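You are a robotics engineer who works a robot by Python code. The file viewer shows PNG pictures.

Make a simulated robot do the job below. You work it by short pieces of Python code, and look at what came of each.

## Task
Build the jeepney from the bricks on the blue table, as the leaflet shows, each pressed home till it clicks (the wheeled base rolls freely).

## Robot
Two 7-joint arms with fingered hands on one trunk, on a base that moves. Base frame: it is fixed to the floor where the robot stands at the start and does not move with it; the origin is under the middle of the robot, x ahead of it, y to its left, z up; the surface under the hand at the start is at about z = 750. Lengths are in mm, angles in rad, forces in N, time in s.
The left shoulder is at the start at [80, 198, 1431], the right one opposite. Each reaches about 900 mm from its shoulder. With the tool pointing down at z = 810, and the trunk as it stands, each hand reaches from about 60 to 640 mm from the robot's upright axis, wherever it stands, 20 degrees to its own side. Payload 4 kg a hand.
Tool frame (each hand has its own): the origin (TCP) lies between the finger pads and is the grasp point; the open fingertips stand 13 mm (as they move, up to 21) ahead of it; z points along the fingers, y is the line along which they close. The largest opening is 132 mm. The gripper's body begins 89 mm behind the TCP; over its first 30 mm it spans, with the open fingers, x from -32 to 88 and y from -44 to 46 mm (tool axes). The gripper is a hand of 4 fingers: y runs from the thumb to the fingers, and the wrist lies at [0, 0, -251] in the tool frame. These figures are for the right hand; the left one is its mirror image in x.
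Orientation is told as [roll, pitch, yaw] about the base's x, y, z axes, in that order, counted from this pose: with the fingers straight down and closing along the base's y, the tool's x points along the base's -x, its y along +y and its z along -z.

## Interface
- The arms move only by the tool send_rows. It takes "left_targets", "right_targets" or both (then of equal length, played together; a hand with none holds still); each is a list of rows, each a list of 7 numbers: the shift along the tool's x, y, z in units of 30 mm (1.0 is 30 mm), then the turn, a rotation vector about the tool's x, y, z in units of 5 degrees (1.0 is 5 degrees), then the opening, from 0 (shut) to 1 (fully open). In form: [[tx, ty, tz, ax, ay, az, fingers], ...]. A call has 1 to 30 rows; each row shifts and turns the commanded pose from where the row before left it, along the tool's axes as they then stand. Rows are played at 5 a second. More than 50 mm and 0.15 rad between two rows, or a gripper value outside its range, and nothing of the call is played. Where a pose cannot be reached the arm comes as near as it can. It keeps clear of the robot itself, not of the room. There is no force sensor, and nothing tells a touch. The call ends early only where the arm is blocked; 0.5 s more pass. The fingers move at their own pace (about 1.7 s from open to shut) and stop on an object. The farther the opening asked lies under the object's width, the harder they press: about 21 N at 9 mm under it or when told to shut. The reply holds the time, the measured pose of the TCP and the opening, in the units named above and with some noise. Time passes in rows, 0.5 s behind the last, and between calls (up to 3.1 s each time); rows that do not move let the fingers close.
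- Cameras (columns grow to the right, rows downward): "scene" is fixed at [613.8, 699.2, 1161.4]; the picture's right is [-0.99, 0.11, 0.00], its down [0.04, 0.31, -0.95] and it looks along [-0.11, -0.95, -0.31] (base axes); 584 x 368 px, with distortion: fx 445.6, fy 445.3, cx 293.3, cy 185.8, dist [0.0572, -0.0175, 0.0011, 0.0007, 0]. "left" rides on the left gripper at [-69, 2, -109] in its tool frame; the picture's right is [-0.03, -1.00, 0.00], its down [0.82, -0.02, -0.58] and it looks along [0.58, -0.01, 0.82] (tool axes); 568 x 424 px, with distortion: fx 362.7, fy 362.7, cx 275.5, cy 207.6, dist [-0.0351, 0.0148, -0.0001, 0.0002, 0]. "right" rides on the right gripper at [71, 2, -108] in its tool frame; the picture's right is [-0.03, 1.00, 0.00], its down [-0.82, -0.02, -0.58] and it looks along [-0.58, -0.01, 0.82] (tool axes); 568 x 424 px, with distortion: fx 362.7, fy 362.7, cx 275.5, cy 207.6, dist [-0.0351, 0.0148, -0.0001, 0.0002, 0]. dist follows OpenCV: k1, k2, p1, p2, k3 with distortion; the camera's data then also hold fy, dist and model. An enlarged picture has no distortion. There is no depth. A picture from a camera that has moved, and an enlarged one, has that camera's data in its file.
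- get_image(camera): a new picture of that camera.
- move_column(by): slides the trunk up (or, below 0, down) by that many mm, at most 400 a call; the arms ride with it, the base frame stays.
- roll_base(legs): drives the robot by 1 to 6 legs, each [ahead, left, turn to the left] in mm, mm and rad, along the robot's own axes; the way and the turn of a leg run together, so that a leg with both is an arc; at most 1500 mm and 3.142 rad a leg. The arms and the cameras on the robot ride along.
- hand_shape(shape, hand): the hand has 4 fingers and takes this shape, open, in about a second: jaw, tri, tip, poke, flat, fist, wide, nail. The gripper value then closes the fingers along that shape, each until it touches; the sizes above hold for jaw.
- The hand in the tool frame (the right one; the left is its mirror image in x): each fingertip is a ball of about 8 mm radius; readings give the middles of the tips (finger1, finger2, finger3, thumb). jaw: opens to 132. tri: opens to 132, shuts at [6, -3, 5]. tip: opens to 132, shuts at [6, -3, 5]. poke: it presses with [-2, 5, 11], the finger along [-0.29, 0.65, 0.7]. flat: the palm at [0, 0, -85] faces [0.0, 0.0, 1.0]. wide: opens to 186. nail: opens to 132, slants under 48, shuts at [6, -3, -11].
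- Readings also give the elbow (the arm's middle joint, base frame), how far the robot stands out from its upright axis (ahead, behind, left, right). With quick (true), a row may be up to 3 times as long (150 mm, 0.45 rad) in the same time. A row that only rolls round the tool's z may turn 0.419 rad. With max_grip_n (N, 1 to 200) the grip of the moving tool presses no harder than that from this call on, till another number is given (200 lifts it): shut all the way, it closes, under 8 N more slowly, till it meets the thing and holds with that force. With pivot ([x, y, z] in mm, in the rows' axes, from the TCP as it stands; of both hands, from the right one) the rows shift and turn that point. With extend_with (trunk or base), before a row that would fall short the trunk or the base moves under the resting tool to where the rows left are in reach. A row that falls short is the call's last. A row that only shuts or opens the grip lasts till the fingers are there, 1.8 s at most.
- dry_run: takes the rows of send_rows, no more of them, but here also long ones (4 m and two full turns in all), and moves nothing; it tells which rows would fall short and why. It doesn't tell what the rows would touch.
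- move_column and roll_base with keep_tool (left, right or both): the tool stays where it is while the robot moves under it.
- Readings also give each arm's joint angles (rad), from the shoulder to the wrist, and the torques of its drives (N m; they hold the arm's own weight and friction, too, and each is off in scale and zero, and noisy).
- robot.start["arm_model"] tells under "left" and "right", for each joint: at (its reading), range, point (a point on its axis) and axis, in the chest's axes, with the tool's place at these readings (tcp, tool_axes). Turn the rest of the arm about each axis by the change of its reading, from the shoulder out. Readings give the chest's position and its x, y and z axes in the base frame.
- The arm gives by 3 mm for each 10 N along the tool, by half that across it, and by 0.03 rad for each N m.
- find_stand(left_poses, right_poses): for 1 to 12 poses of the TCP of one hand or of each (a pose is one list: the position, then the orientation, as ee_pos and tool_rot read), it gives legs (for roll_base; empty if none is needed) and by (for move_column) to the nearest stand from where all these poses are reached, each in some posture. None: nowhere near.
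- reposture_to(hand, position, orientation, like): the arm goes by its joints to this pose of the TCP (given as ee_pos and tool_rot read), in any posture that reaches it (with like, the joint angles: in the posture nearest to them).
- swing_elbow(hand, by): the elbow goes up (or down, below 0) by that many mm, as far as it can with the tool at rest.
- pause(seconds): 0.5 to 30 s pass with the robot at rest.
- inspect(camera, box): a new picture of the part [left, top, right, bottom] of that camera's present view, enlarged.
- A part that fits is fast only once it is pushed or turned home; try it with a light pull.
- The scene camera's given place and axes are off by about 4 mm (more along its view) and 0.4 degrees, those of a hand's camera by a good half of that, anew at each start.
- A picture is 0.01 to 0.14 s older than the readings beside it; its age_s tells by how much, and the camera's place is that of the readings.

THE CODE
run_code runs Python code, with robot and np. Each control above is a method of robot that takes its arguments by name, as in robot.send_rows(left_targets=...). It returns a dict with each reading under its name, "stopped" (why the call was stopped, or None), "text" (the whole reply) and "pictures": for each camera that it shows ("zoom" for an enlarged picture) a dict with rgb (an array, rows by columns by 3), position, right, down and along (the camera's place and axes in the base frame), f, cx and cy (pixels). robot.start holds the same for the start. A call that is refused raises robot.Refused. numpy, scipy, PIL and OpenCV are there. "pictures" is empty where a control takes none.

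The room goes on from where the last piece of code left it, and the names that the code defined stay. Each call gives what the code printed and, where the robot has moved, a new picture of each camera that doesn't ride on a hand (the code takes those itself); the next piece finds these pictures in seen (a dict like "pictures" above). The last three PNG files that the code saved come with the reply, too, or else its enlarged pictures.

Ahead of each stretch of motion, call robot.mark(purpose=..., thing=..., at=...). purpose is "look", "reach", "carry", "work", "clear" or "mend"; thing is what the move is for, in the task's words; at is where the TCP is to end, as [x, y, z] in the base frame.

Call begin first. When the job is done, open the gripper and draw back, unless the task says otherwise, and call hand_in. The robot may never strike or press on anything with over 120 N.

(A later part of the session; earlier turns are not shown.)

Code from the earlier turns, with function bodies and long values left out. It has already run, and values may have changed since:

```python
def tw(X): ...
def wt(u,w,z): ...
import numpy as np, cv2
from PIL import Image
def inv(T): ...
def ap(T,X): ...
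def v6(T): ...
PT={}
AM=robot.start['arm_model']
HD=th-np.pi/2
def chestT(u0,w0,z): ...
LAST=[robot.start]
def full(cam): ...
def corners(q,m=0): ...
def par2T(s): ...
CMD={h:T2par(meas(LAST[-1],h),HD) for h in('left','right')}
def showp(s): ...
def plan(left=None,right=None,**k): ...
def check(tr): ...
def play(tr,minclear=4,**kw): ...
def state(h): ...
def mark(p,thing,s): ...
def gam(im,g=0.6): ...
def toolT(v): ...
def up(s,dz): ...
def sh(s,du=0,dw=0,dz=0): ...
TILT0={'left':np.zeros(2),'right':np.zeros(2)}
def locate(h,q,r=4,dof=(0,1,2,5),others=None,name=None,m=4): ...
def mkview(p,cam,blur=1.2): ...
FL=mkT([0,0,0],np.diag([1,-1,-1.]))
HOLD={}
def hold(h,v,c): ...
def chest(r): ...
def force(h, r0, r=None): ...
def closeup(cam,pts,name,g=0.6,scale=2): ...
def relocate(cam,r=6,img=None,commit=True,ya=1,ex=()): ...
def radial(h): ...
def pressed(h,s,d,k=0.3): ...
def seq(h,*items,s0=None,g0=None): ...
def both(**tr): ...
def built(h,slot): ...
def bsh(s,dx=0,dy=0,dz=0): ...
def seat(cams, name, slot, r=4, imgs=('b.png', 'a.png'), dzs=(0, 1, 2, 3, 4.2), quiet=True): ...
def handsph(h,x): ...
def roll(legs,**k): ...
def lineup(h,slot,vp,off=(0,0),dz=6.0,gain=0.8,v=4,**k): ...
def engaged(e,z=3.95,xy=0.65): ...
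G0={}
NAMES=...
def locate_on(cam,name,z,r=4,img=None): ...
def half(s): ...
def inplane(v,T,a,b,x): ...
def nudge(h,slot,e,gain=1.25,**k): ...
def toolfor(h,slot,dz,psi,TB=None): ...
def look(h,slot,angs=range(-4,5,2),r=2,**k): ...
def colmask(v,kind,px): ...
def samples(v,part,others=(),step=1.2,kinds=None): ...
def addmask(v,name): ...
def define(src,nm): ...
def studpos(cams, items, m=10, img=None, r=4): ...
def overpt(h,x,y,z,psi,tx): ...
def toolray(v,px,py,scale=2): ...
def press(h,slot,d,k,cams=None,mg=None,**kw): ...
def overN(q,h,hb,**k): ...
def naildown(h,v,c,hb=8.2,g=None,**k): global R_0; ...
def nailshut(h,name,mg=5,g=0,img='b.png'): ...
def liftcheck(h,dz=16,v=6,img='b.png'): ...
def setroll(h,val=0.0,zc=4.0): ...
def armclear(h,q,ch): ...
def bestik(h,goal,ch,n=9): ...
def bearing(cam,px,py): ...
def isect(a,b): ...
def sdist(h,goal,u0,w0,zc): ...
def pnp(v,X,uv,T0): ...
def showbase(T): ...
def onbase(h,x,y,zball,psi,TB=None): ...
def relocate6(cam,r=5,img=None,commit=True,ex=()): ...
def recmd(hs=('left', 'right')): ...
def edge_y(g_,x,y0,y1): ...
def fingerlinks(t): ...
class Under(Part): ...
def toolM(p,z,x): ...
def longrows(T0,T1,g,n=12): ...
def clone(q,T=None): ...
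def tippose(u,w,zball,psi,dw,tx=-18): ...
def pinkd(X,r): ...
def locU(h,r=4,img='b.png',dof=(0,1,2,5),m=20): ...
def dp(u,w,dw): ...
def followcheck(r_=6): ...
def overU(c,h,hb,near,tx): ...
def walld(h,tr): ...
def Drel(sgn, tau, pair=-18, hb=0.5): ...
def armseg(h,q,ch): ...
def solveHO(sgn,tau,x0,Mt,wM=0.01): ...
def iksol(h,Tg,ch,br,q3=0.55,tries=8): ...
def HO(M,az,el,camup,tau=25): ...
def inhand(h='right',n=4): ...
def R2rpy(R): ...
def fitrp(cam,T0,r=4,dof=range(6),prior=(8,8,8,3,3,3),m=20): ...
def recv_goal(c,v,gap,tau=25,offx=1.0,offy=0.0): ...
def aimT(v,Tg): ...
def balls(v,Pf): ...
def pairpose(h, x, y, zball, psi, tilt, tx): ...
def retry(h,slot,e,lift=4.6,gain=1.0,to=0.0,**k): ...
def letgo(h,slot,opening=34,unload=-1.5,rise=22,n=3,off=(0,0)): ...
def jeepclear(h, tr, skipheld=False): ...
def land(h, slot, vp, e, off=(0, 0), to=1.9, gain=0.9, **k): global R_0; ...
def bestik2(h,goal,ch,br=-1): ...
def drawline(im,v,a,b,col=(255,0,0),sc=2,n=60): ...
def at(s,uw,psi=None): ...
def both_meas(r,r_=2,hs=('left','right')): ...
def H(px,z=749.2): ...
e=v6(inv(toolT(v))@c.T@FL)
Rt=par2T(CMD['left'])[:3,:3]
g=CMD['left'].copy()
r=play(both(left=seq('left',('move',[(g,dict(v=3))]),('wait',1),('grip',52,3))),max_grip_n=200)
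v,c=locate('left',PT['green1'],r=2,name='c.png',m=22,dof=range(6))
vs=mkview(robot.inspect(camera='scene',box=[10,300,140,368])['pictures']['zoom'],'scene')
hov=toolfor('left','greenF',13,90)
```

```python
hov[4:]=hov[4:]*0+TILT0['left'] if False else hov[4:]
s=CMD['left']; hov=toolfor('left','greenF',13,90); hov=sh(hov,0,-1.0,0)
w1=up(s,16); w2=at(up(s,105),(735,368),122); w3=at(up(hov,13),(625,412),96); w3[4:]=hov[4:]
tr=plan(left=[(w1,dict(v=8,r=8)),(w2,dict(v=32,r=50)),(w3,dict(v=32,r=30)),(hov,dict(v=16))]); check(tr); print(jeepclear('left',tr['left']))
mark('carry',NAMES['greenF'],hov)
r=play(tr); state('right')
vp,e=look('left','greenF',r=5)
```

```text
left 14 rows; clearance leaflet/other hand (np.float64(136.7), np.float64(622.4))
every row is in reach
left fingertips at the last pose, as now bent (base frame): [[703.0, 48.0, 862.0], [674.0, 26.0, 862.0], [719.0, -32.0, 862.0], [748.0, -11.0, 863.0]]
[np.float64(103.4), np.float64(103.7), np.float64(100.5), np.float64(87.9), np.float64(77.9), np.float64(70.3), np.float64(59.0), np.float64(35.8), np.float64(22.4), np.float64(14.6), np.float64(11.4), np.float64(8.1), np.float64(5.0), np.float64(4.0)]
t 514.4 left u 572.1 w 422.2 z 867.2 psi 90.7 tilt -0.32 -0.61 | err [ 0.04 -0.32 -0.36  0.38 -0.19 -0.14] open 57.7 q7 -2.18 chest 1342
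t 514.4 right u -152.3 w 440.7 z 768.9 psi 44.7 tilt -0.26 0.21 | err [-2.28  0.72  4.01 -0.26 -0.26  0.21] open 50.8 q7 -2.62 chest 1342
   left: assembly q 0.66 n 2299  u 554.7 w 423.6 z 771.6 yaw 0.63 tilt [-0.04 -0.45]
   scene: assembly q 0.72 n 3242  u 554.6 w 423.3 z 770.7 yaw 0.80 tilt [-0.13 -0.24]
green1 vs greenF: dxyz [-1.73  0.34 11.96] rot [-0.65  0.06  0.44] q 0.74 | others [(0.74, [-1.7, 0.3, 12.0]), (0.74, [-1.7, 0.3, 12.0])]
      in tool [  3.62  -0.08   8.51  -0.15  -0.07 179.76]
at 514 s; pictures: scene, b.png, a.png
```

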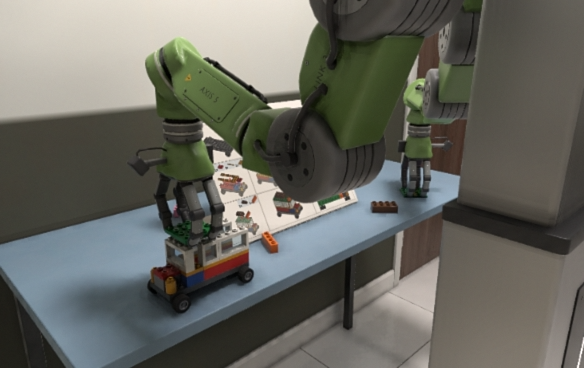

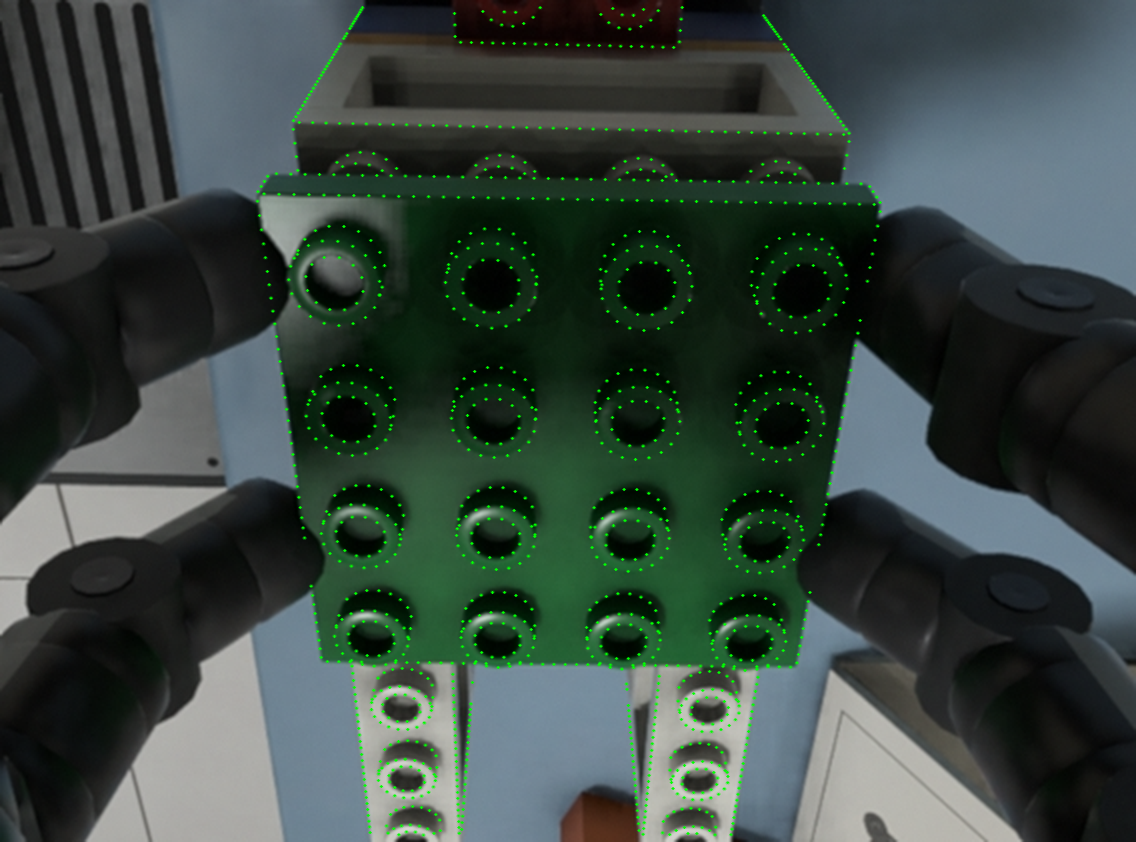

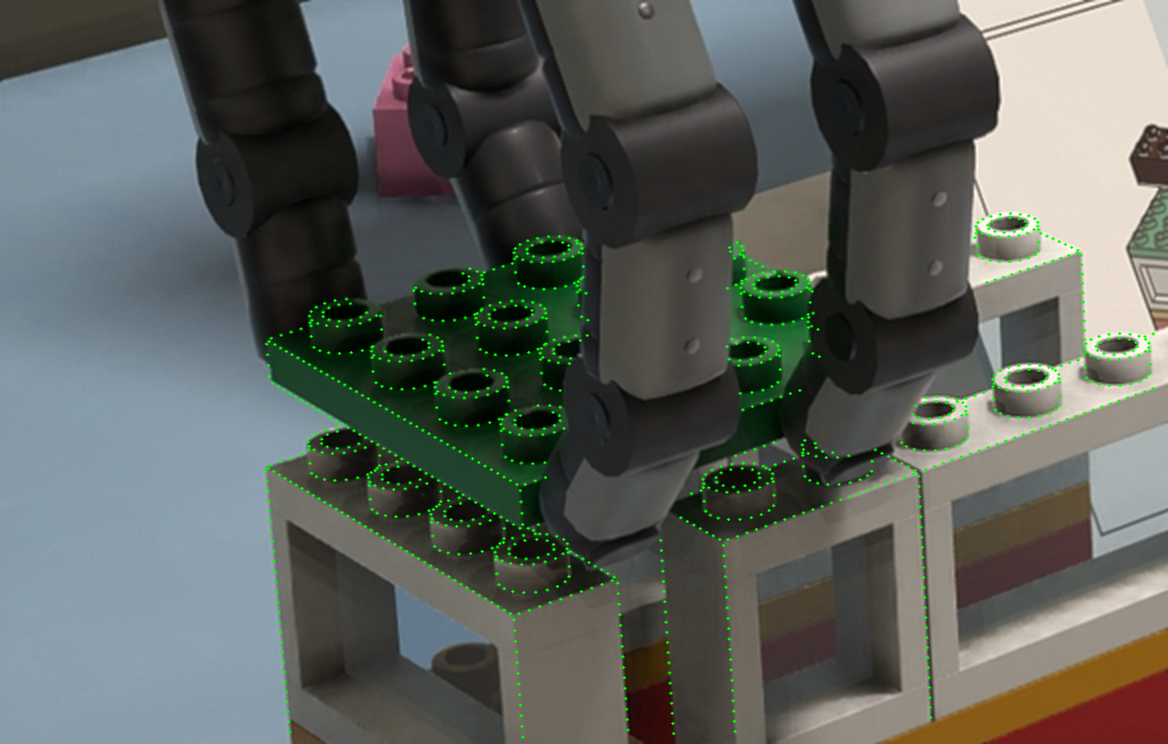

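```python
vp,e=lineup('left','greenF',vp,dz=6,gain=1)
```

```text
t 515.7 left u 573.5 w 421.7 z 861.4 psi 90.2 tilt 0.16 -0.02 | err [-0.29 -1.18 -0.22  0.36 -0.26  0.1 ] open 57.7 q7 -2.19 chest 1342
   left: assembly q 0.64 n 2366  u 554.6 w 423.6 z 772.8 yaw 0.59 tilt [ 0.01 -0.6 ]
   scene: assembly q 0.73 n 2685  u 554.5 w 423.4 z 770.7 yaw 0.80 tilt [-0.18 -0.21]
green1 vs greenF: dxyz [ 0.12 -0.16  6.22] rot [ 0.13  0.12 -0.02] q 0.72 | others [(0.72, [0.1, -0.2, 6.2]), (0.72, [0.1, -0.2, 6.2])]
      in tool [  3.54  -0.08   8.36  -0.4   -0.05 179.73]
at 516 s; pictures: scene, b.png, a.png
```

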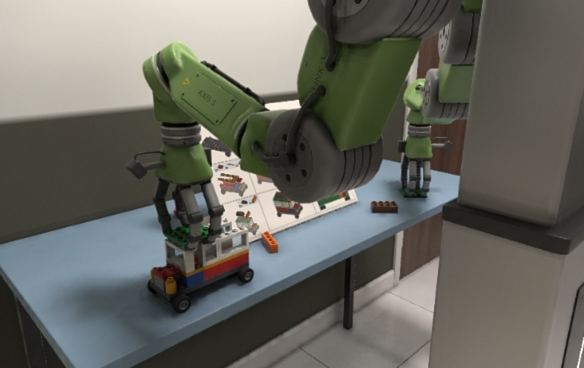

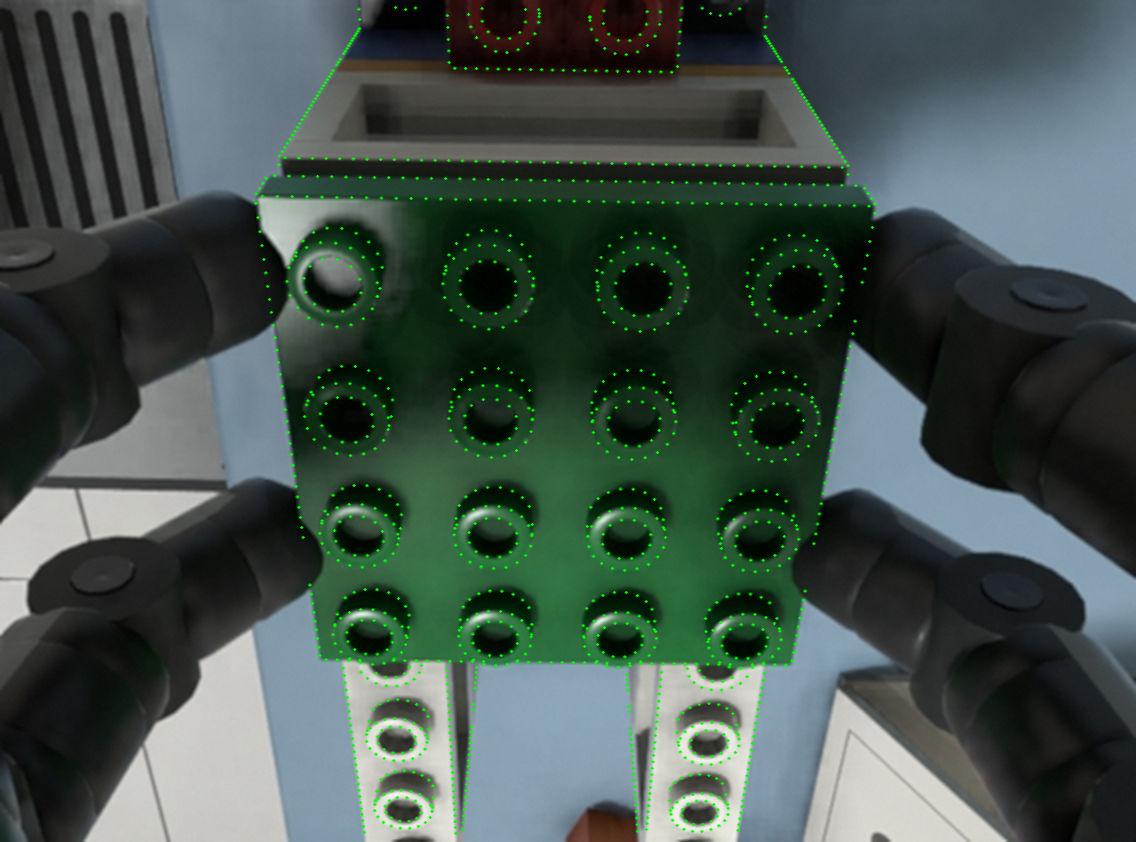

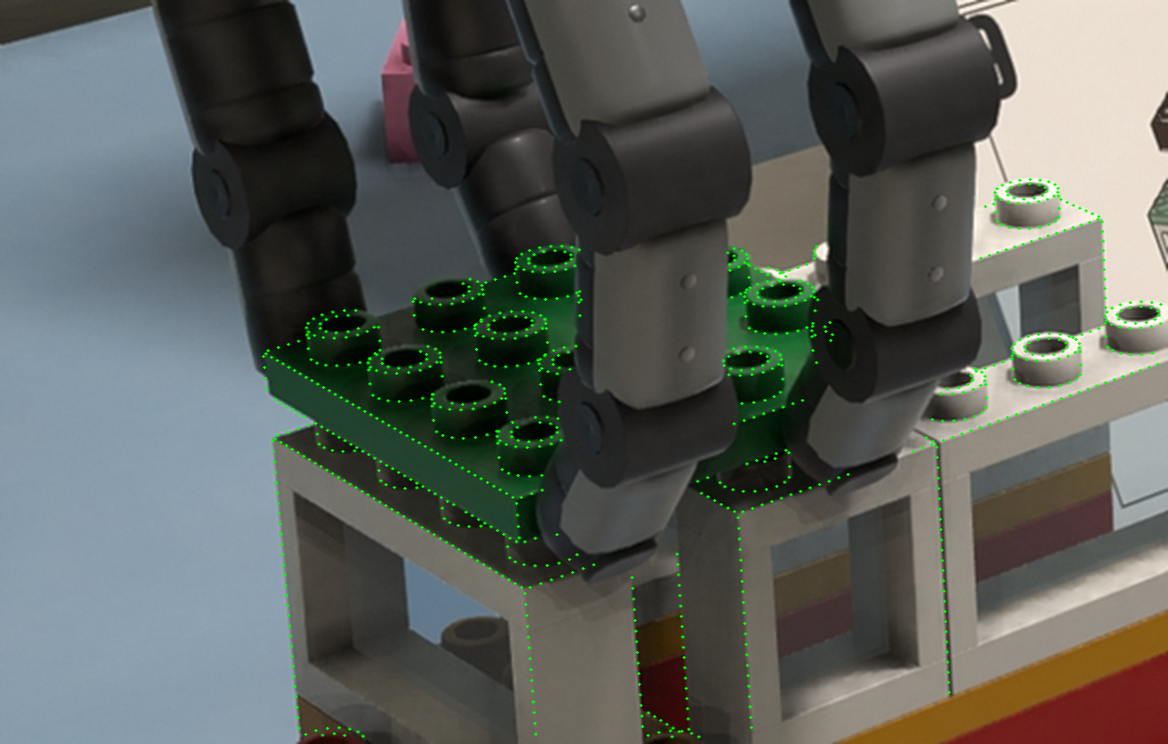

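```python
vp,e=land('left','greenF',vp,e); print(engaged(e))
```

```text
t 517.4 left u 573.2 w 424.0 z 860.1 psi 90.3 tilt 0.25 -0.24 | err [-0.51  1.22  2.81  0.41 -0.16 -0.12] open 57.7 q7 -2.20 chest 1342
   F [-0.72 -2.8   6.15]
   left: assembly q 0.65 n 2449  u 553.5 w 424.2 z 771.9 yaw 0.67 tilt [ 0.04 -0.48]
   scene: assembly q 0.72 n 2710  u 554.5 w 423.1 z 770.9 yaw 0.72 tilt [-0.07 -0.19]
green1 vs greenF: dxyz [ 0.13 -0.11  3.43] rot [ 0.01 -0.04  0.12] q 0.73 | others [(0.73, [0.1, -0.1, 3.4]), (0.73, [0.1, -0.1, 3.4])]
      in tool [  3.56  -0.07   8.12  -0.43  -0.01 179.7 ]
True
at 517 s; pictures: scene, b.png, a.png
```

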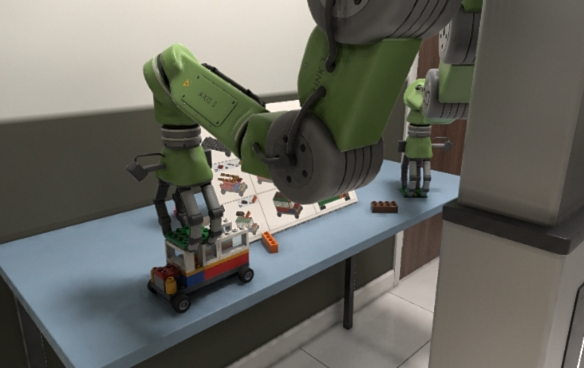

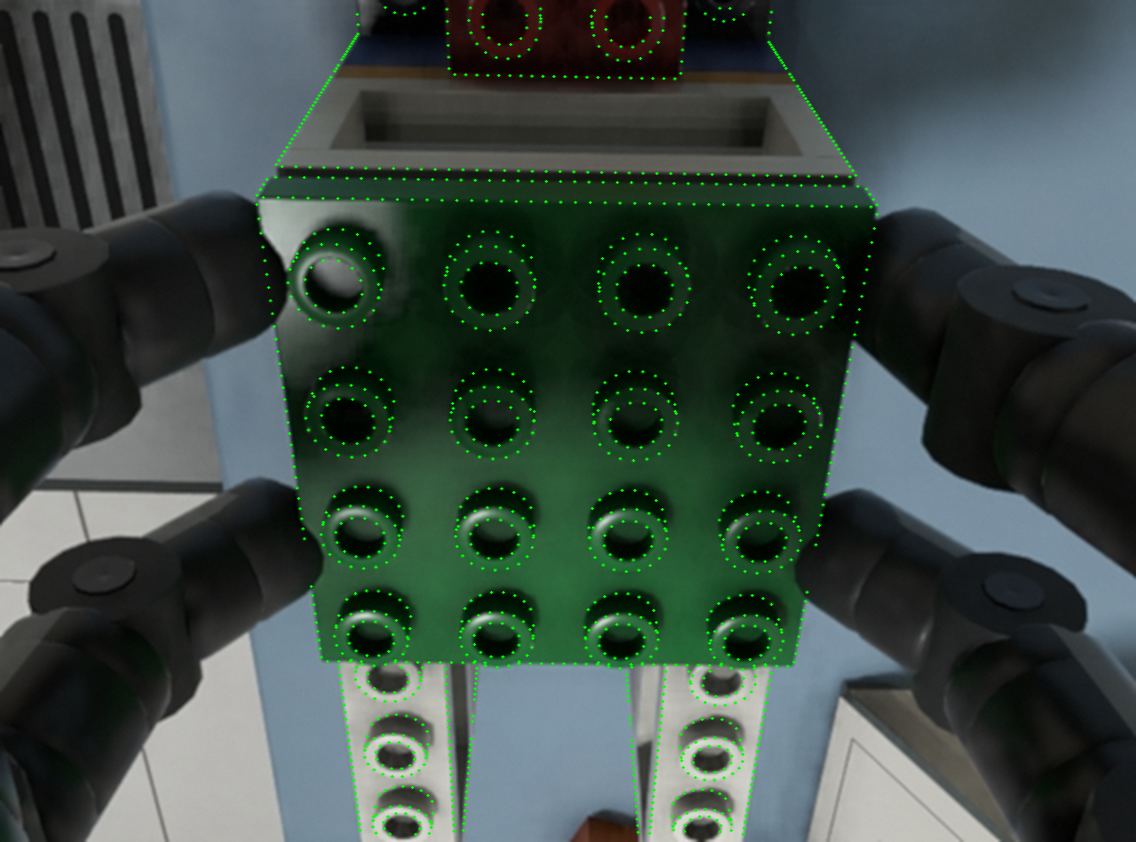

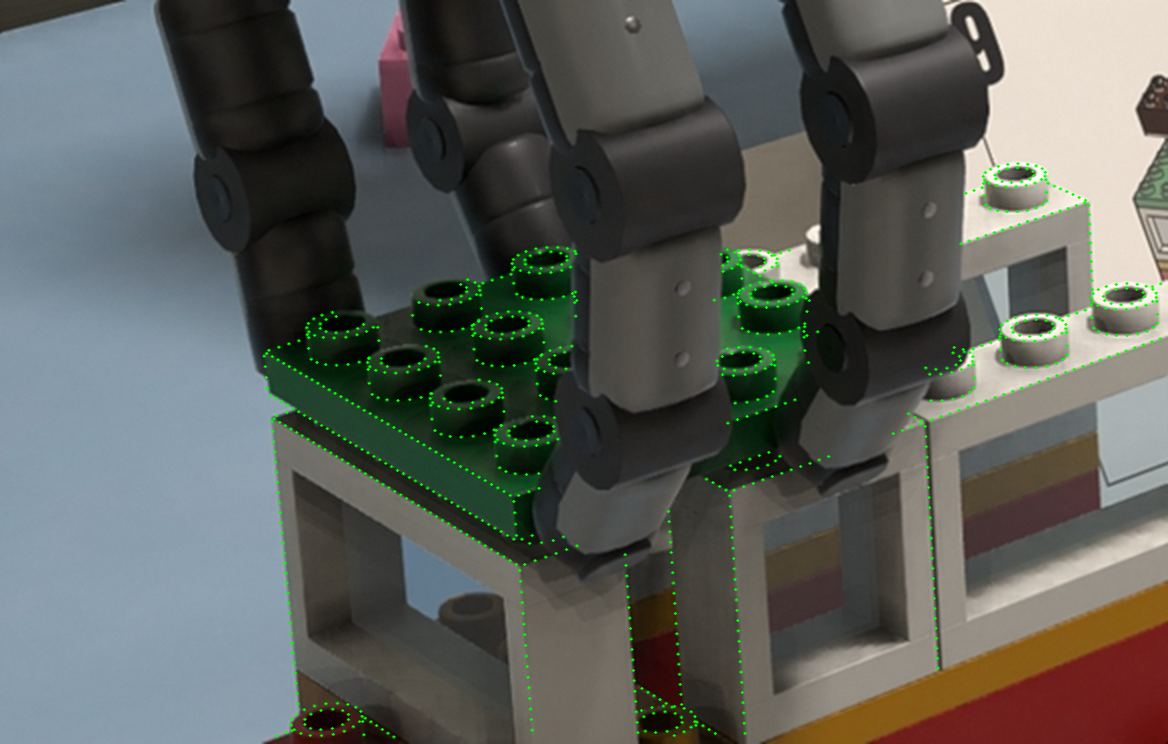

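```python
HT=HOLD['left'][1].copy()
a=up(G0['left'],3.9); b=up(a,20.5)
mark('work',NAMES['greenF']+' (press home)',up(a,12))
HOLD.pop('left')
r=play(both(left=seq('left',('move',[(a,dict(v=4))]),('grip',76,2),('move',[(b,dict(v=8))]),('grip',32,3))))
print(r['left_fingertips'])
vp,e=seat(['left','scene'],'green1','greenF',dzs=(2,3,4.2))
print(ap(inv(PT['green1'].T)@toolT(vp),np.array(r['left_fingertips'])).round(1).tolist())
```

```text
t 521.9 left u 572.8 w 421.6 z 880.1 psi 90.1 tilt 0.23 -0.11 | err [-0.92 -1.22  0.31  0.18 -0.19  0.01] open 31.1 q7 -2.13 chest 1342
[[-18.1, 23.7, 4.9], [17.4, 23.4, 5.1], [17.9, -23.9, 5.5], [-17.6, -24.1, 4.8]]
   left: assembly q 0.66 n 2468  u 555.8 w 424.5 z 771.5 yaw 0.67 tilt [-0.19 -0.34]
   scene: assembly q 0.73 n 2964  u 555.0 w 422.8 z 770.9 yaw 0.71 tilt [ 0.07 -0.22]
green1 in greenF: dxyz [ 0.07 -0.18  3.37] rot [ 0.11 -0.06  0.06] q 0.70 corner gaps [3.47 3.35 3.4  3.27]
      in tool [  2.97  -0.2   29.8   -0.39  -0.33 179.65]
[[21.3, 23.7, 24.9], [-14.2, 23.6, 24.8], [-15.0, -23.7, 24.3], [20.5, -24.1, 24.8]]
at 522 s; pictures: scene, b.png, a.png
```

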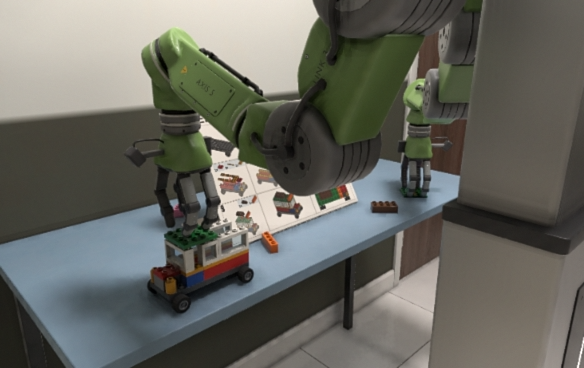

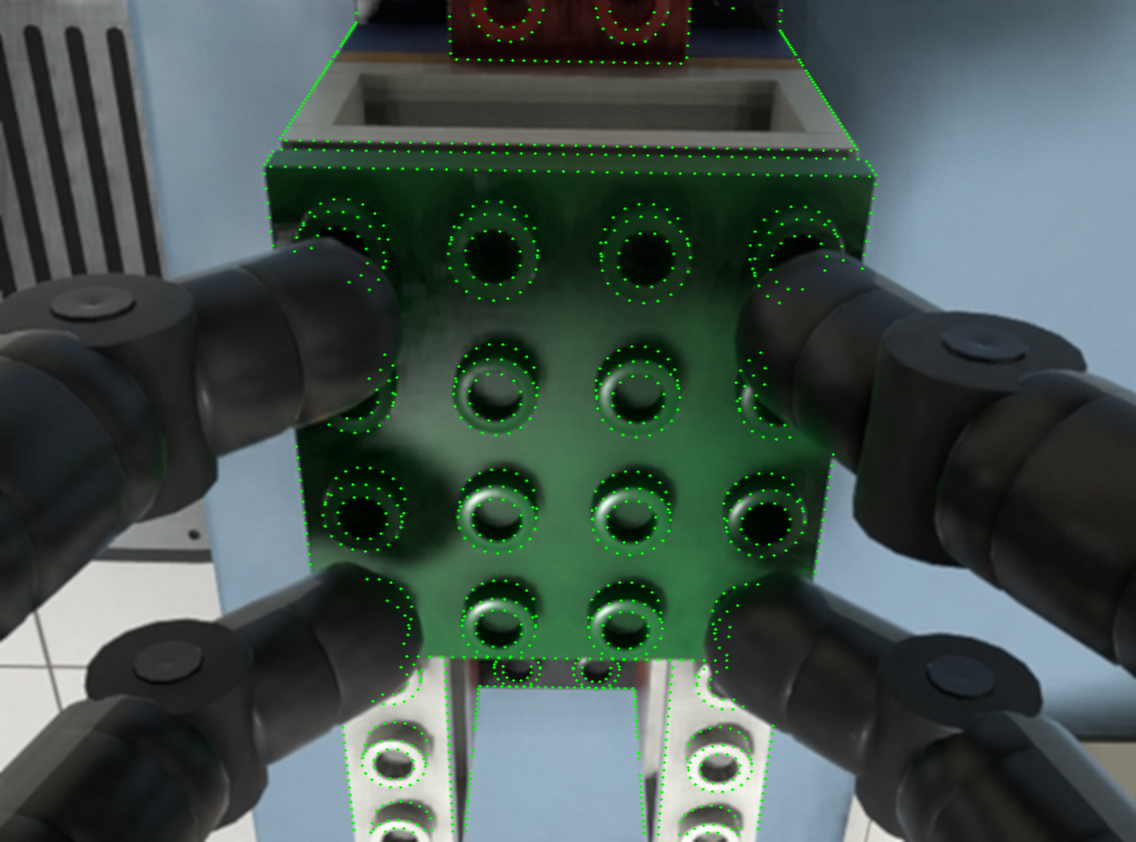

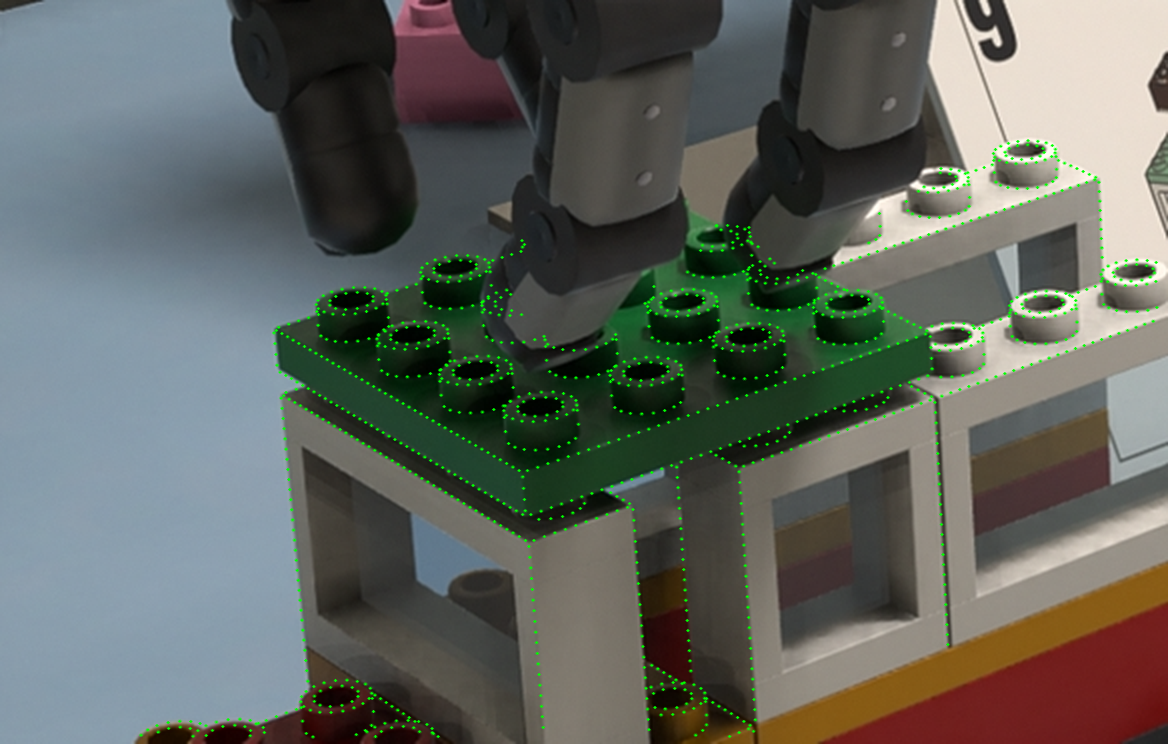

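```python
R_0=LAST[-1]; h='left'
T0L=bsh(up(CMD[h],-5.7),0.7,-0.1)   # touch pose
r=play(plan(left=[(T0L,dict(v=3.5,r=0)),(pressed(h,T0L,9,0.18),dict(v=3.5))])); F=force(h,R_0); print('F',F,r['left_fingertips'], radial(h))
vp,e=seat(['left','scene'],'green1','greenF',dzs=(0,1,2,3))
```

```text
t 523.8 left u 572.5 w 422.0 z 873.7 psi 90.2 tilt -0.11 -0.52 | err [-1.95  0.71  8.6   0.29 -0.53 -0.39] open 32.9 q7 -2.17 chest 1342
F [-0.2   0.1  18.65] [[-18.1, 23.7, 4.9], [17.4, 23.4, 5.1], [17.9, -23.9, 5.5], [-17.6, -24.1, 4.8]] [-0.01  1.  ]
   left: assembly q 0.67 n 2552  u 555.7 w 425.6 z 771.0 yaw 0.67 tilt [-0.28 -0.4 ]
   scene: assembly q 0.74 n 2837  u 554.7 w 422.8 z 770.9 yaw 0.72 tilt [ 0.06 -0.2 ]
green1 in greenF: dxyz [ 0.01 -0.25  2.55] rot [-0.17 -0.29  0.11] q 0.72 corner gaps [2.61 2.8  2.29 2.48]
      in tool [  3.84  -0.16  24.06  -0.55  -0.19 179.63]
at 524 s; pictures: scene, b.png, a.png
```

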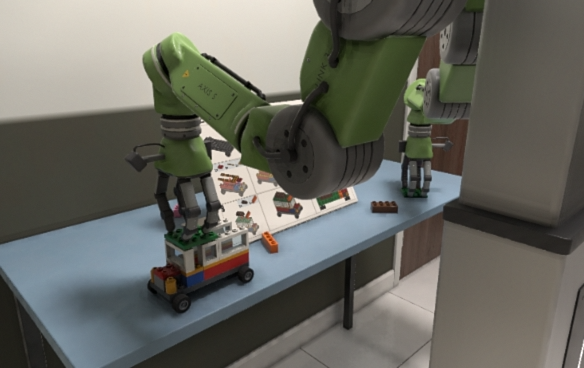

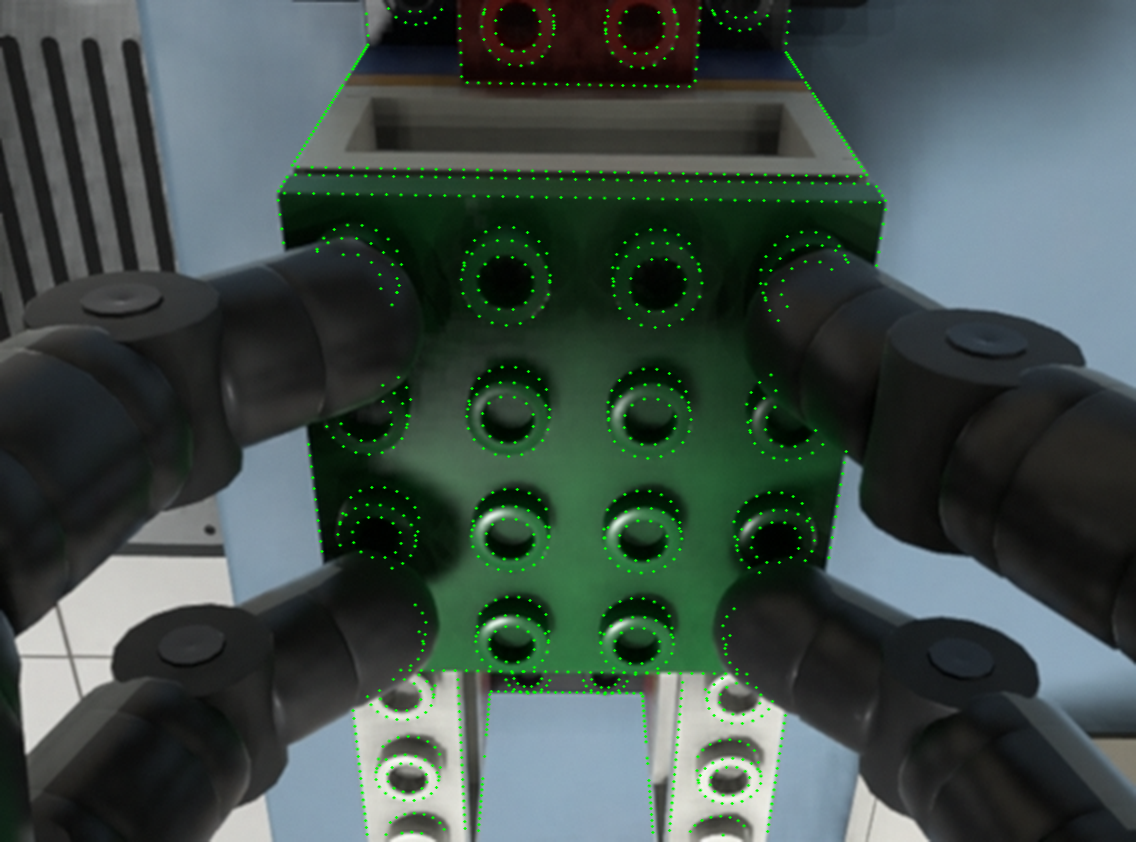

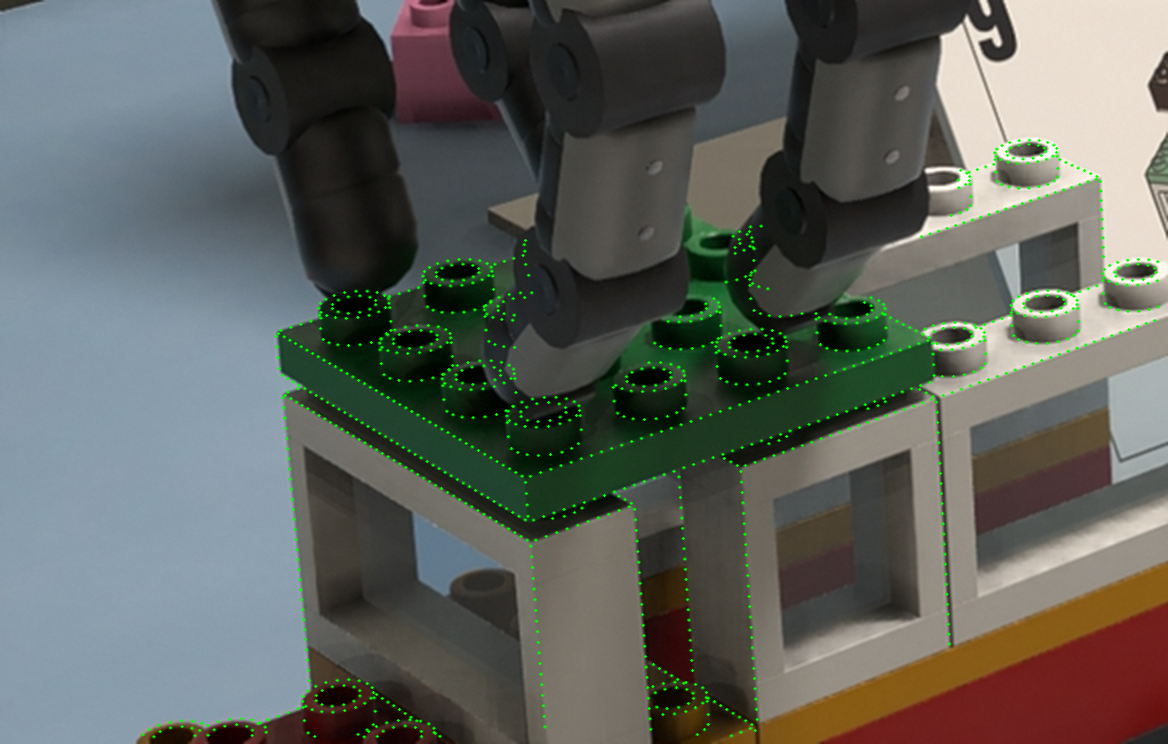

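```python
r=play(plan(left=[(pressed(h,T0L,19.5,0.18),dict(v=3.5))])); F=force(h,R_0); print('F',F,r['left_fingertips'])
vp,e=seat(['left','scene'],'green1','greenF',dzs=(0,1,2,3))
```

```text
t 525.5 left u 573.8 w 422.2 z 870.6 psi 90.3 tilt -0.30 -0.45 | err [-0.64  2.84 16.    0.46 -0.72 -0.33] open 32.4 q7 -2.19 chest 1342
F [-0.53 -1.04 36.47] [[-17.9, 22.8, 4.9], [18.2, 23.2, 4.9], [18.5, -23.9, 5.6], [-17.6, -24.1, 4.8]]
   left: assembly q 0.67 n 2511  u 556.0 w 423.9 z 771.5 yaw 0.59 tilt [-0.35 -0.42]
   scene: assembly q 0.74 n 2822  u 554.9 w 423.0 z 770.9 yaw 0.72 tilt [-0.02 -0.19]
green1 in greenF: dxyz [ 0.06 -0.2  -0.11] rot [ 0.05 -0.11  0.06] q 0.69 corner gaps [-0.01 -0.07 -0.14 -0.2 ]
      in tool [  3.85  -0.64  24.05  -0.4    0.28 179.69]
at 525 s; pictures: scene, b.png, a.png
```

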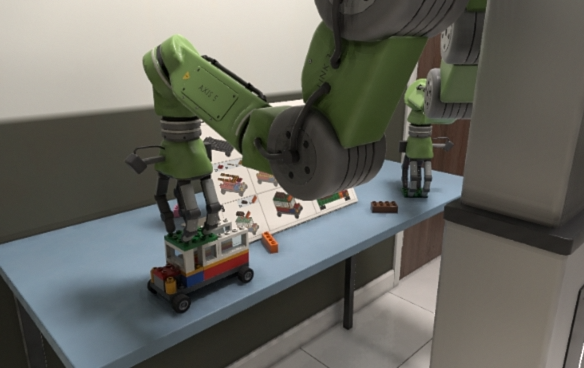

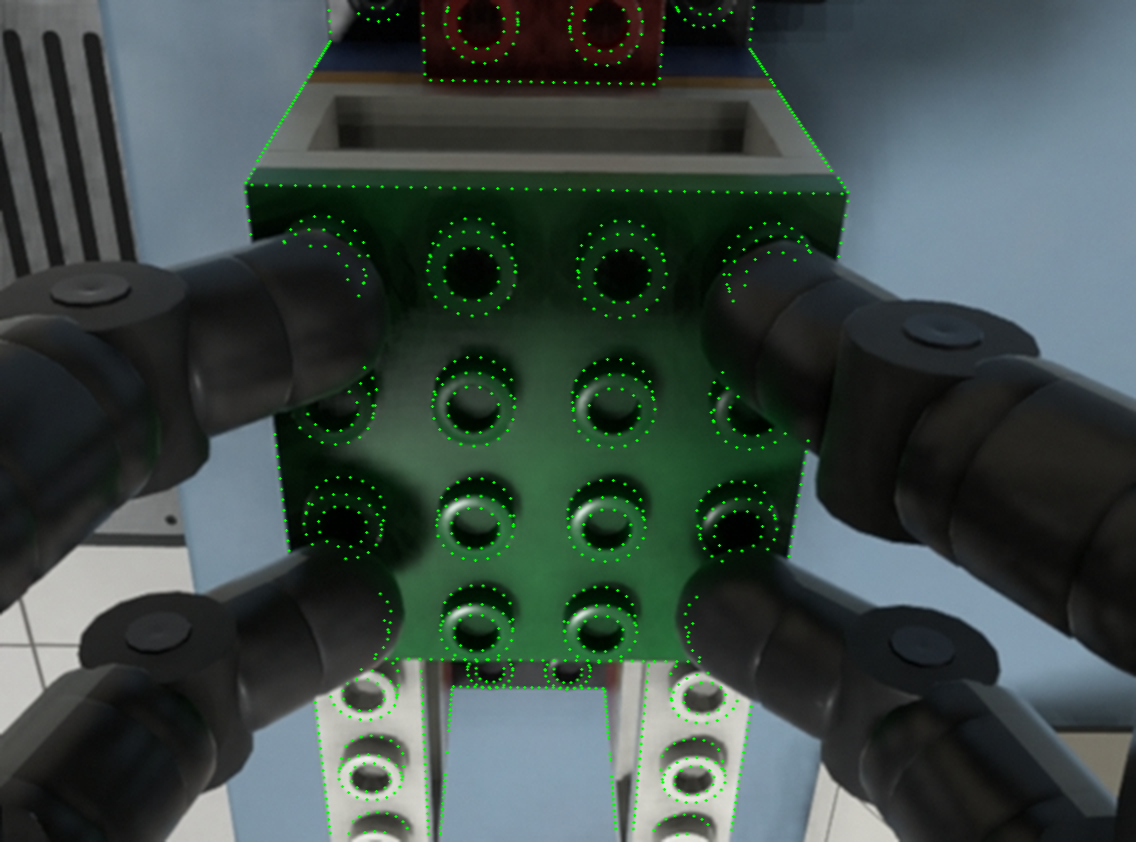

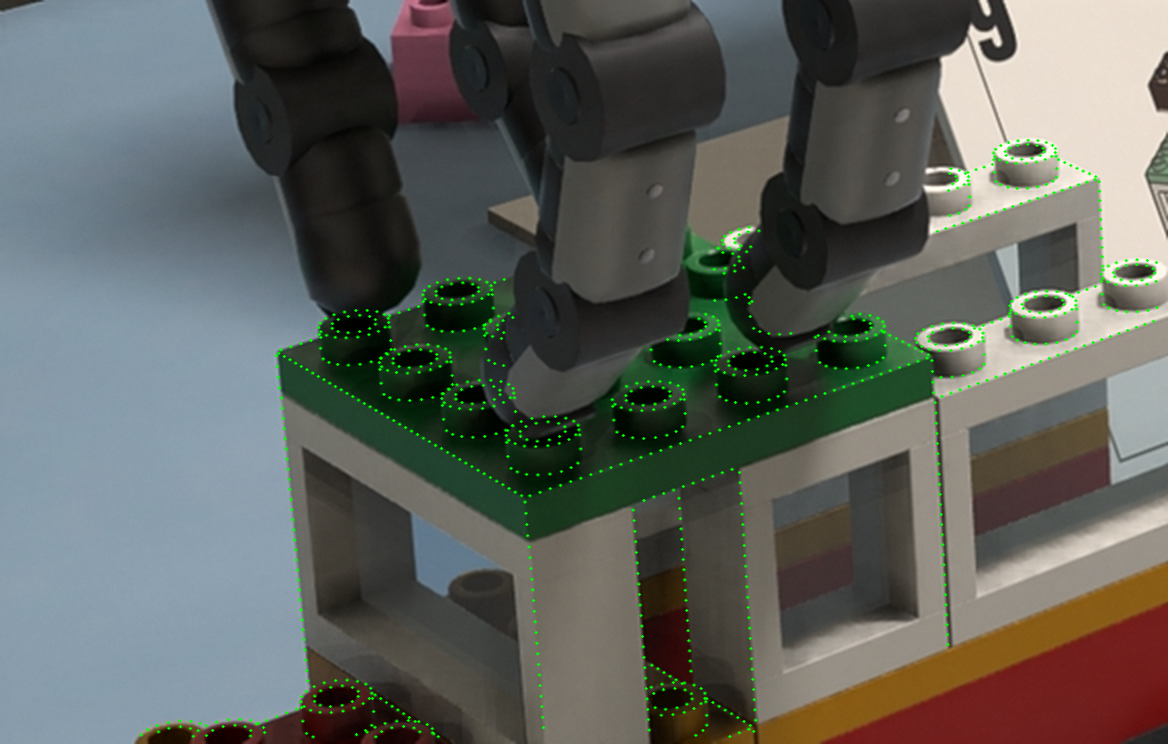

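```python
built('green1','greenF')
DU=-211.
a=up(T0L,-2.0); b=up(T0L,14); c_=at(up(T0L,32),(364.4-DU,452),157); c_[4:]=TILT0['left']
tr=plan(left=[(a,dict(v=8,r=0)),(b,dict(v=14,r=10)),(c_,dict(v=20,g=46/132))]); check(tr); print(jeepclear('left',tr['left']))
mark('clear',NAMES['greenF'],c_)
r=play(tr); state('right')
T0=PT['base'].T.copy(); relocate6('scene',r=3,img='a.png',commit=False)
v=closeup('scene',[wt(-420,340,750),wt(-420,520,750),wt(-120,340,750),wt(-120,520,800)],'b.png',g=0.8)
```

```text
left 14 rows; clearance leaflet/other hand (np.float64(140.0), np.float64(611.2))
every row is in reach
left fingertips at the last pose, as now bent (base frame): [[705.0, -2.0, 901.0], [714.0, -37.0, 901.0], [760.0, -25.0, 901.0], [750.0, 9.0, 901.0]]
[np.float64(-9.0), np.float64(-7.2), np.float64(0.3), np.float64(12.2), np.float64(19.0), np.float64(22.0), np.float64(24.1), np.float64(26.1), np.float64(28.1), np.float64(30.2), np.float64(32.4), np.float64(34.3), np.float64(35.9), np.float64(36.5)]
t 528.8 left u 572.9 w 452.7 z 906.5 psi 157.2 tilt 0.06 -0.46 | err [-2.49  0.65  0.4   0.21  0.06 -0.46] open 44.9 q7 -1.00 chest 1342
t 528.8 right u -151.3 w 440.1 z 768.2 psi 44.8 tilt -0.32 0.22 | err [-1.3   0.09  3.31 -0.21 -0.32  0.22] open 51.2 q7 -2.63 chest 1342
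scene q 0.73 3261 u 555.5 w 422.6 z 771.1 yaw 0.82 tilt [-0.19 -0.12]
at 529 s; pictures: scene, a.png, b.png
```

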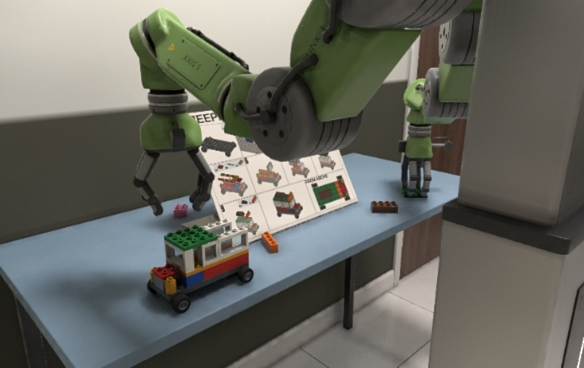

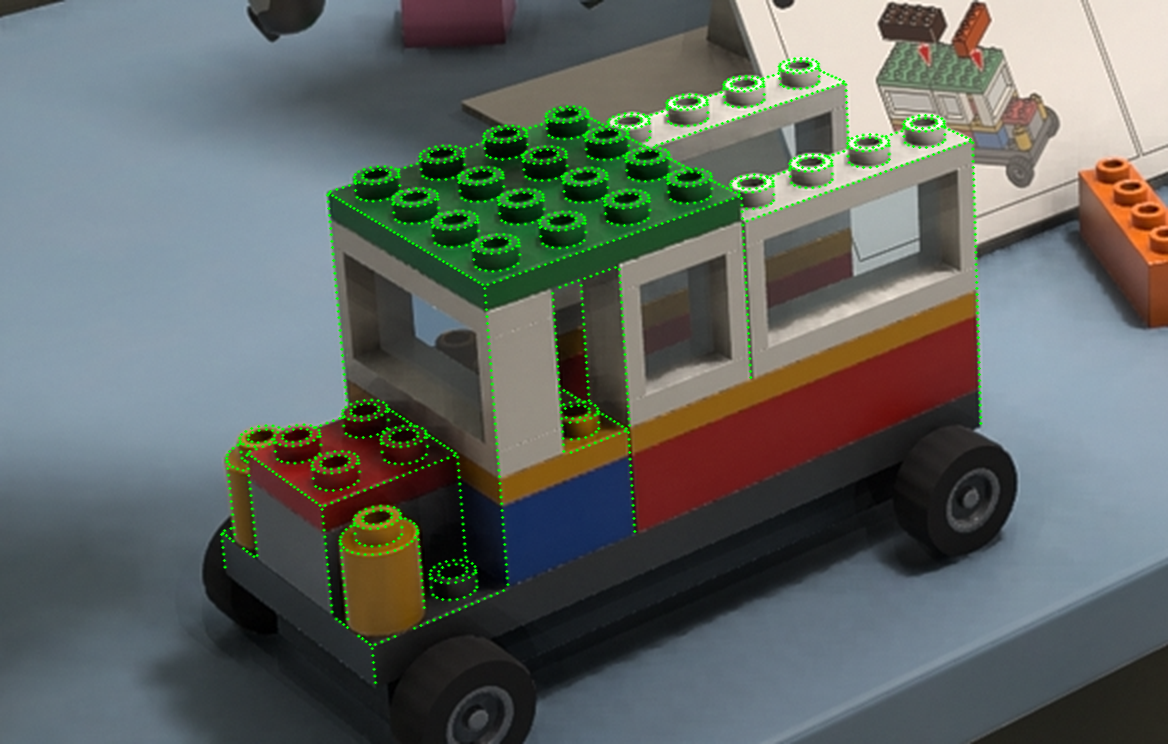

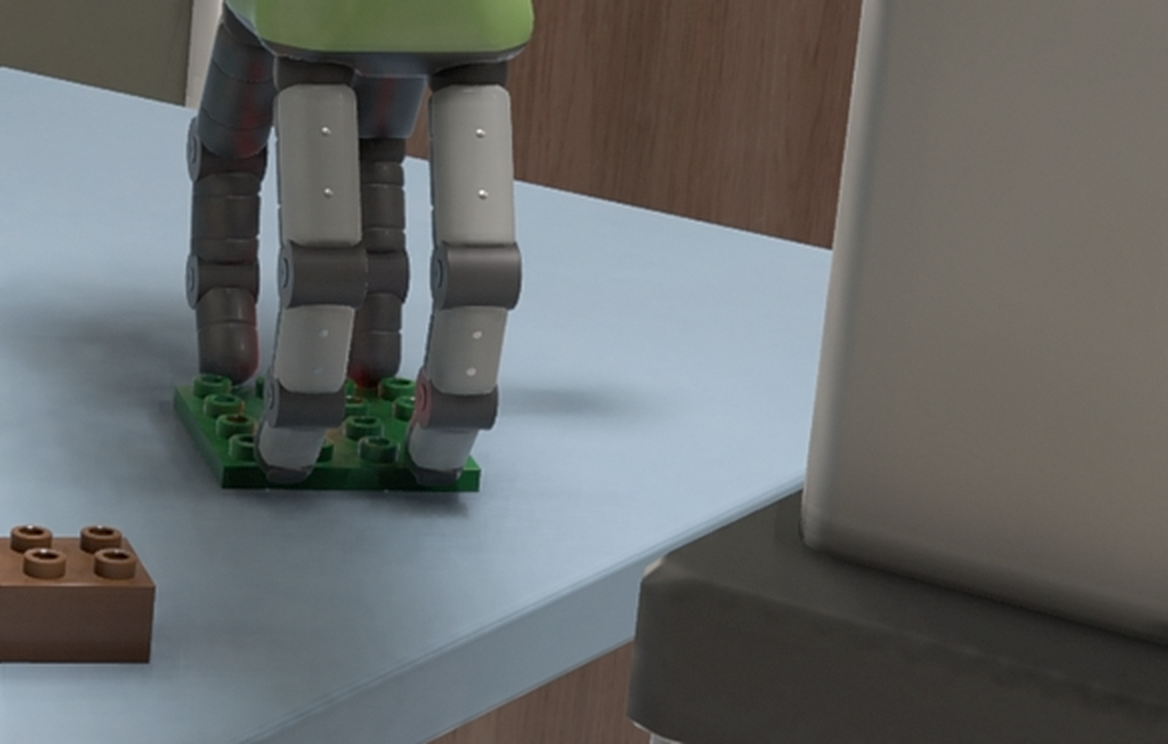

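```python
for px in ((2,70),(520,183),(830,249),(400,668),(800,472)):
    print(px,tw(v.hit(px[0]/2,px[1]/2,749.)).round(1))
vs=full('scene')
for px in ((395,300),(440,262),(348,327)): print('floor',px,tw(vs.hit(px[0],px[1],0.)).round(0))
chx=chestT(380+DU,79,1342)
for uw in ((-361,440),(-365,383),(-393,355)):
    s=at(CMD['right'],uw); print(uw,iksol('right',par2T(s),chx,-1,0.6).round(2))
print([ (np.round(tw(np.r_[x['robot x, y, heading'][:2],0])[:2]).tolist()) for i,x in enumerate(LAST) if i==0 or np.linalg.norm(np.array(x['robot x, y, heading'])-np.array(LAST[i-1]['robot x, y, heading']))>15])
print(np.degrees(LAST[-1]['robot x, y, heading'][2]-HD))
```

```text
(2, 70) [-407.4  719.6  749. ]
(520, 183) [-409.2  532.5  749. ]
(830, 249) [-411.6  434.7  749. ]
(400, 668) [-30.3 344.3 749. ]
(800, 472) [-221.9  346.6  749. ]
floor (395, 300) [-696.  808.    0.]
floor (440, 262) [-1197.   856.     0.]
floor (348, 327) [-375.  826.    0.]
(-361, 440) [ 0.87  0.03  0.6   0.91  0.6  -1.87 -2.63]
(-365, 383) [ 0.98 -0.08  0.6   1.07  0.63 -1.94 -2.71]
(-393, 355) [ 1.08 -0.05  0.6   1.03  0.62 -1.92 -2.81]
[[1.0, -2.0], [332.0, 120.0], [333.0, 51.0], [381.0, 276.0], [380.0, 99.0], [136.0, 246.0], [381.0, 79.0]]
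0.10362950175773408
at 529 s; pictures: none, as the robot has not moved
```

```python
mark('carry',NAMES['greenR'],sh(CMD['right'],DU,0,0))
r=roll([[0,DU,0]]); print(r['text'])
out=both_meas(r,r_=3,hs=('right',))
Image.fromarray(gam(full('right').rgb,0.8)).resize((1136,848),Image.LANCZOS).save('c.png')
```

```text
None robot at [167.83  77.51] heading vs table 0.5
t 530.7 left u 369.4 w 451.8 z 905.6 psi 157.1 tilt -0.18 0.01 | err [ 4.03  2.91 -0.5  -0.31 -0.18  0.01] open 44.9 q7 -1.01 chest 1342
t 530.7 right u -357.8 w 439.9 z 768.2 psi 45.0 tilt -0.07 0.36 | err [ 2.38 -2.05  3.31 -0.43 -0.07  0.36] open 51.6 q7 -2.63 chest 1342
clock: 530.7
left_ee_pos: [567.2, -137.3, 905.6]
left_tool_rot: [0.001, 0.003, 1.819]
left_gripper_width: 44.9
left_shape: tip
left_fingertips: [[-17.8, 29.6, 4.8], [17.8, 31.7, 4.9], [18.5, -31.3, 5.9], [-17.3, -30.6, 4.9]]
left_joint angles: [-0.005, -0.77, 1.251, 1.431, 0.958, -2.463, -1.009]
left_joint torques: [0.25, 3.82, 10.34, 5.13, 0.0, -0.03, -0.09]
left_elbow: [385.4, 102.6, 1089.7]
right_ee_pos: [-19.7, -566.7, 768.2]
right_tool_rot: [-0.002, 0.006, -0.138]
right_gripper_width: 51.6
right_shape: jaw
right_fingertips: [[18.4, 34.7, 6.5], [-17.6, 33.1, 5.0], [-18.7, -33.6, 5.7], [17.7, -35.1, 5.5]]
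right_joint angles: [0.871, -0.002, 0.663, 0.883, 0.593, -1.873, -2.627]
right_joint torques: [0.6, 11.26, 10.87, 6.61, -0.02, 0.22, 0.05]
right_elbow: [46.0, -269.6, 1063.2]
trunk travel left (down, up): [-752.0, 88.0]
robot x, y, heading: [180.6, 39.5, -0.914]
stands out: [434.0, 275.0, 275.0, 602.0]
chest position: [185.6, 40.5, 1342.3]
chest axes: [[0.6042, -0.7968, -0.0011], [0.7968, 0.6042, -0.0018], [0.0021, 0.0002, 1.0]]
right green2  u -359.1 w 441.7 z 749.1  yaw(vs u) -44.7 n 1383 inl 0.75 rms 0.36 | in tool [-3.05 -0.24 20.95]
    [ -3.05  -0.24  20.95  -0.21  -0.41 179.57] [[-21.2, 35.0, 14.7], [14.8, 33.2, 16.1], [15.4, -33.5, 15.1], [-21.0, -34.8, 15.3]]
at 531 s; pictures: scene, b.png, c.png
```

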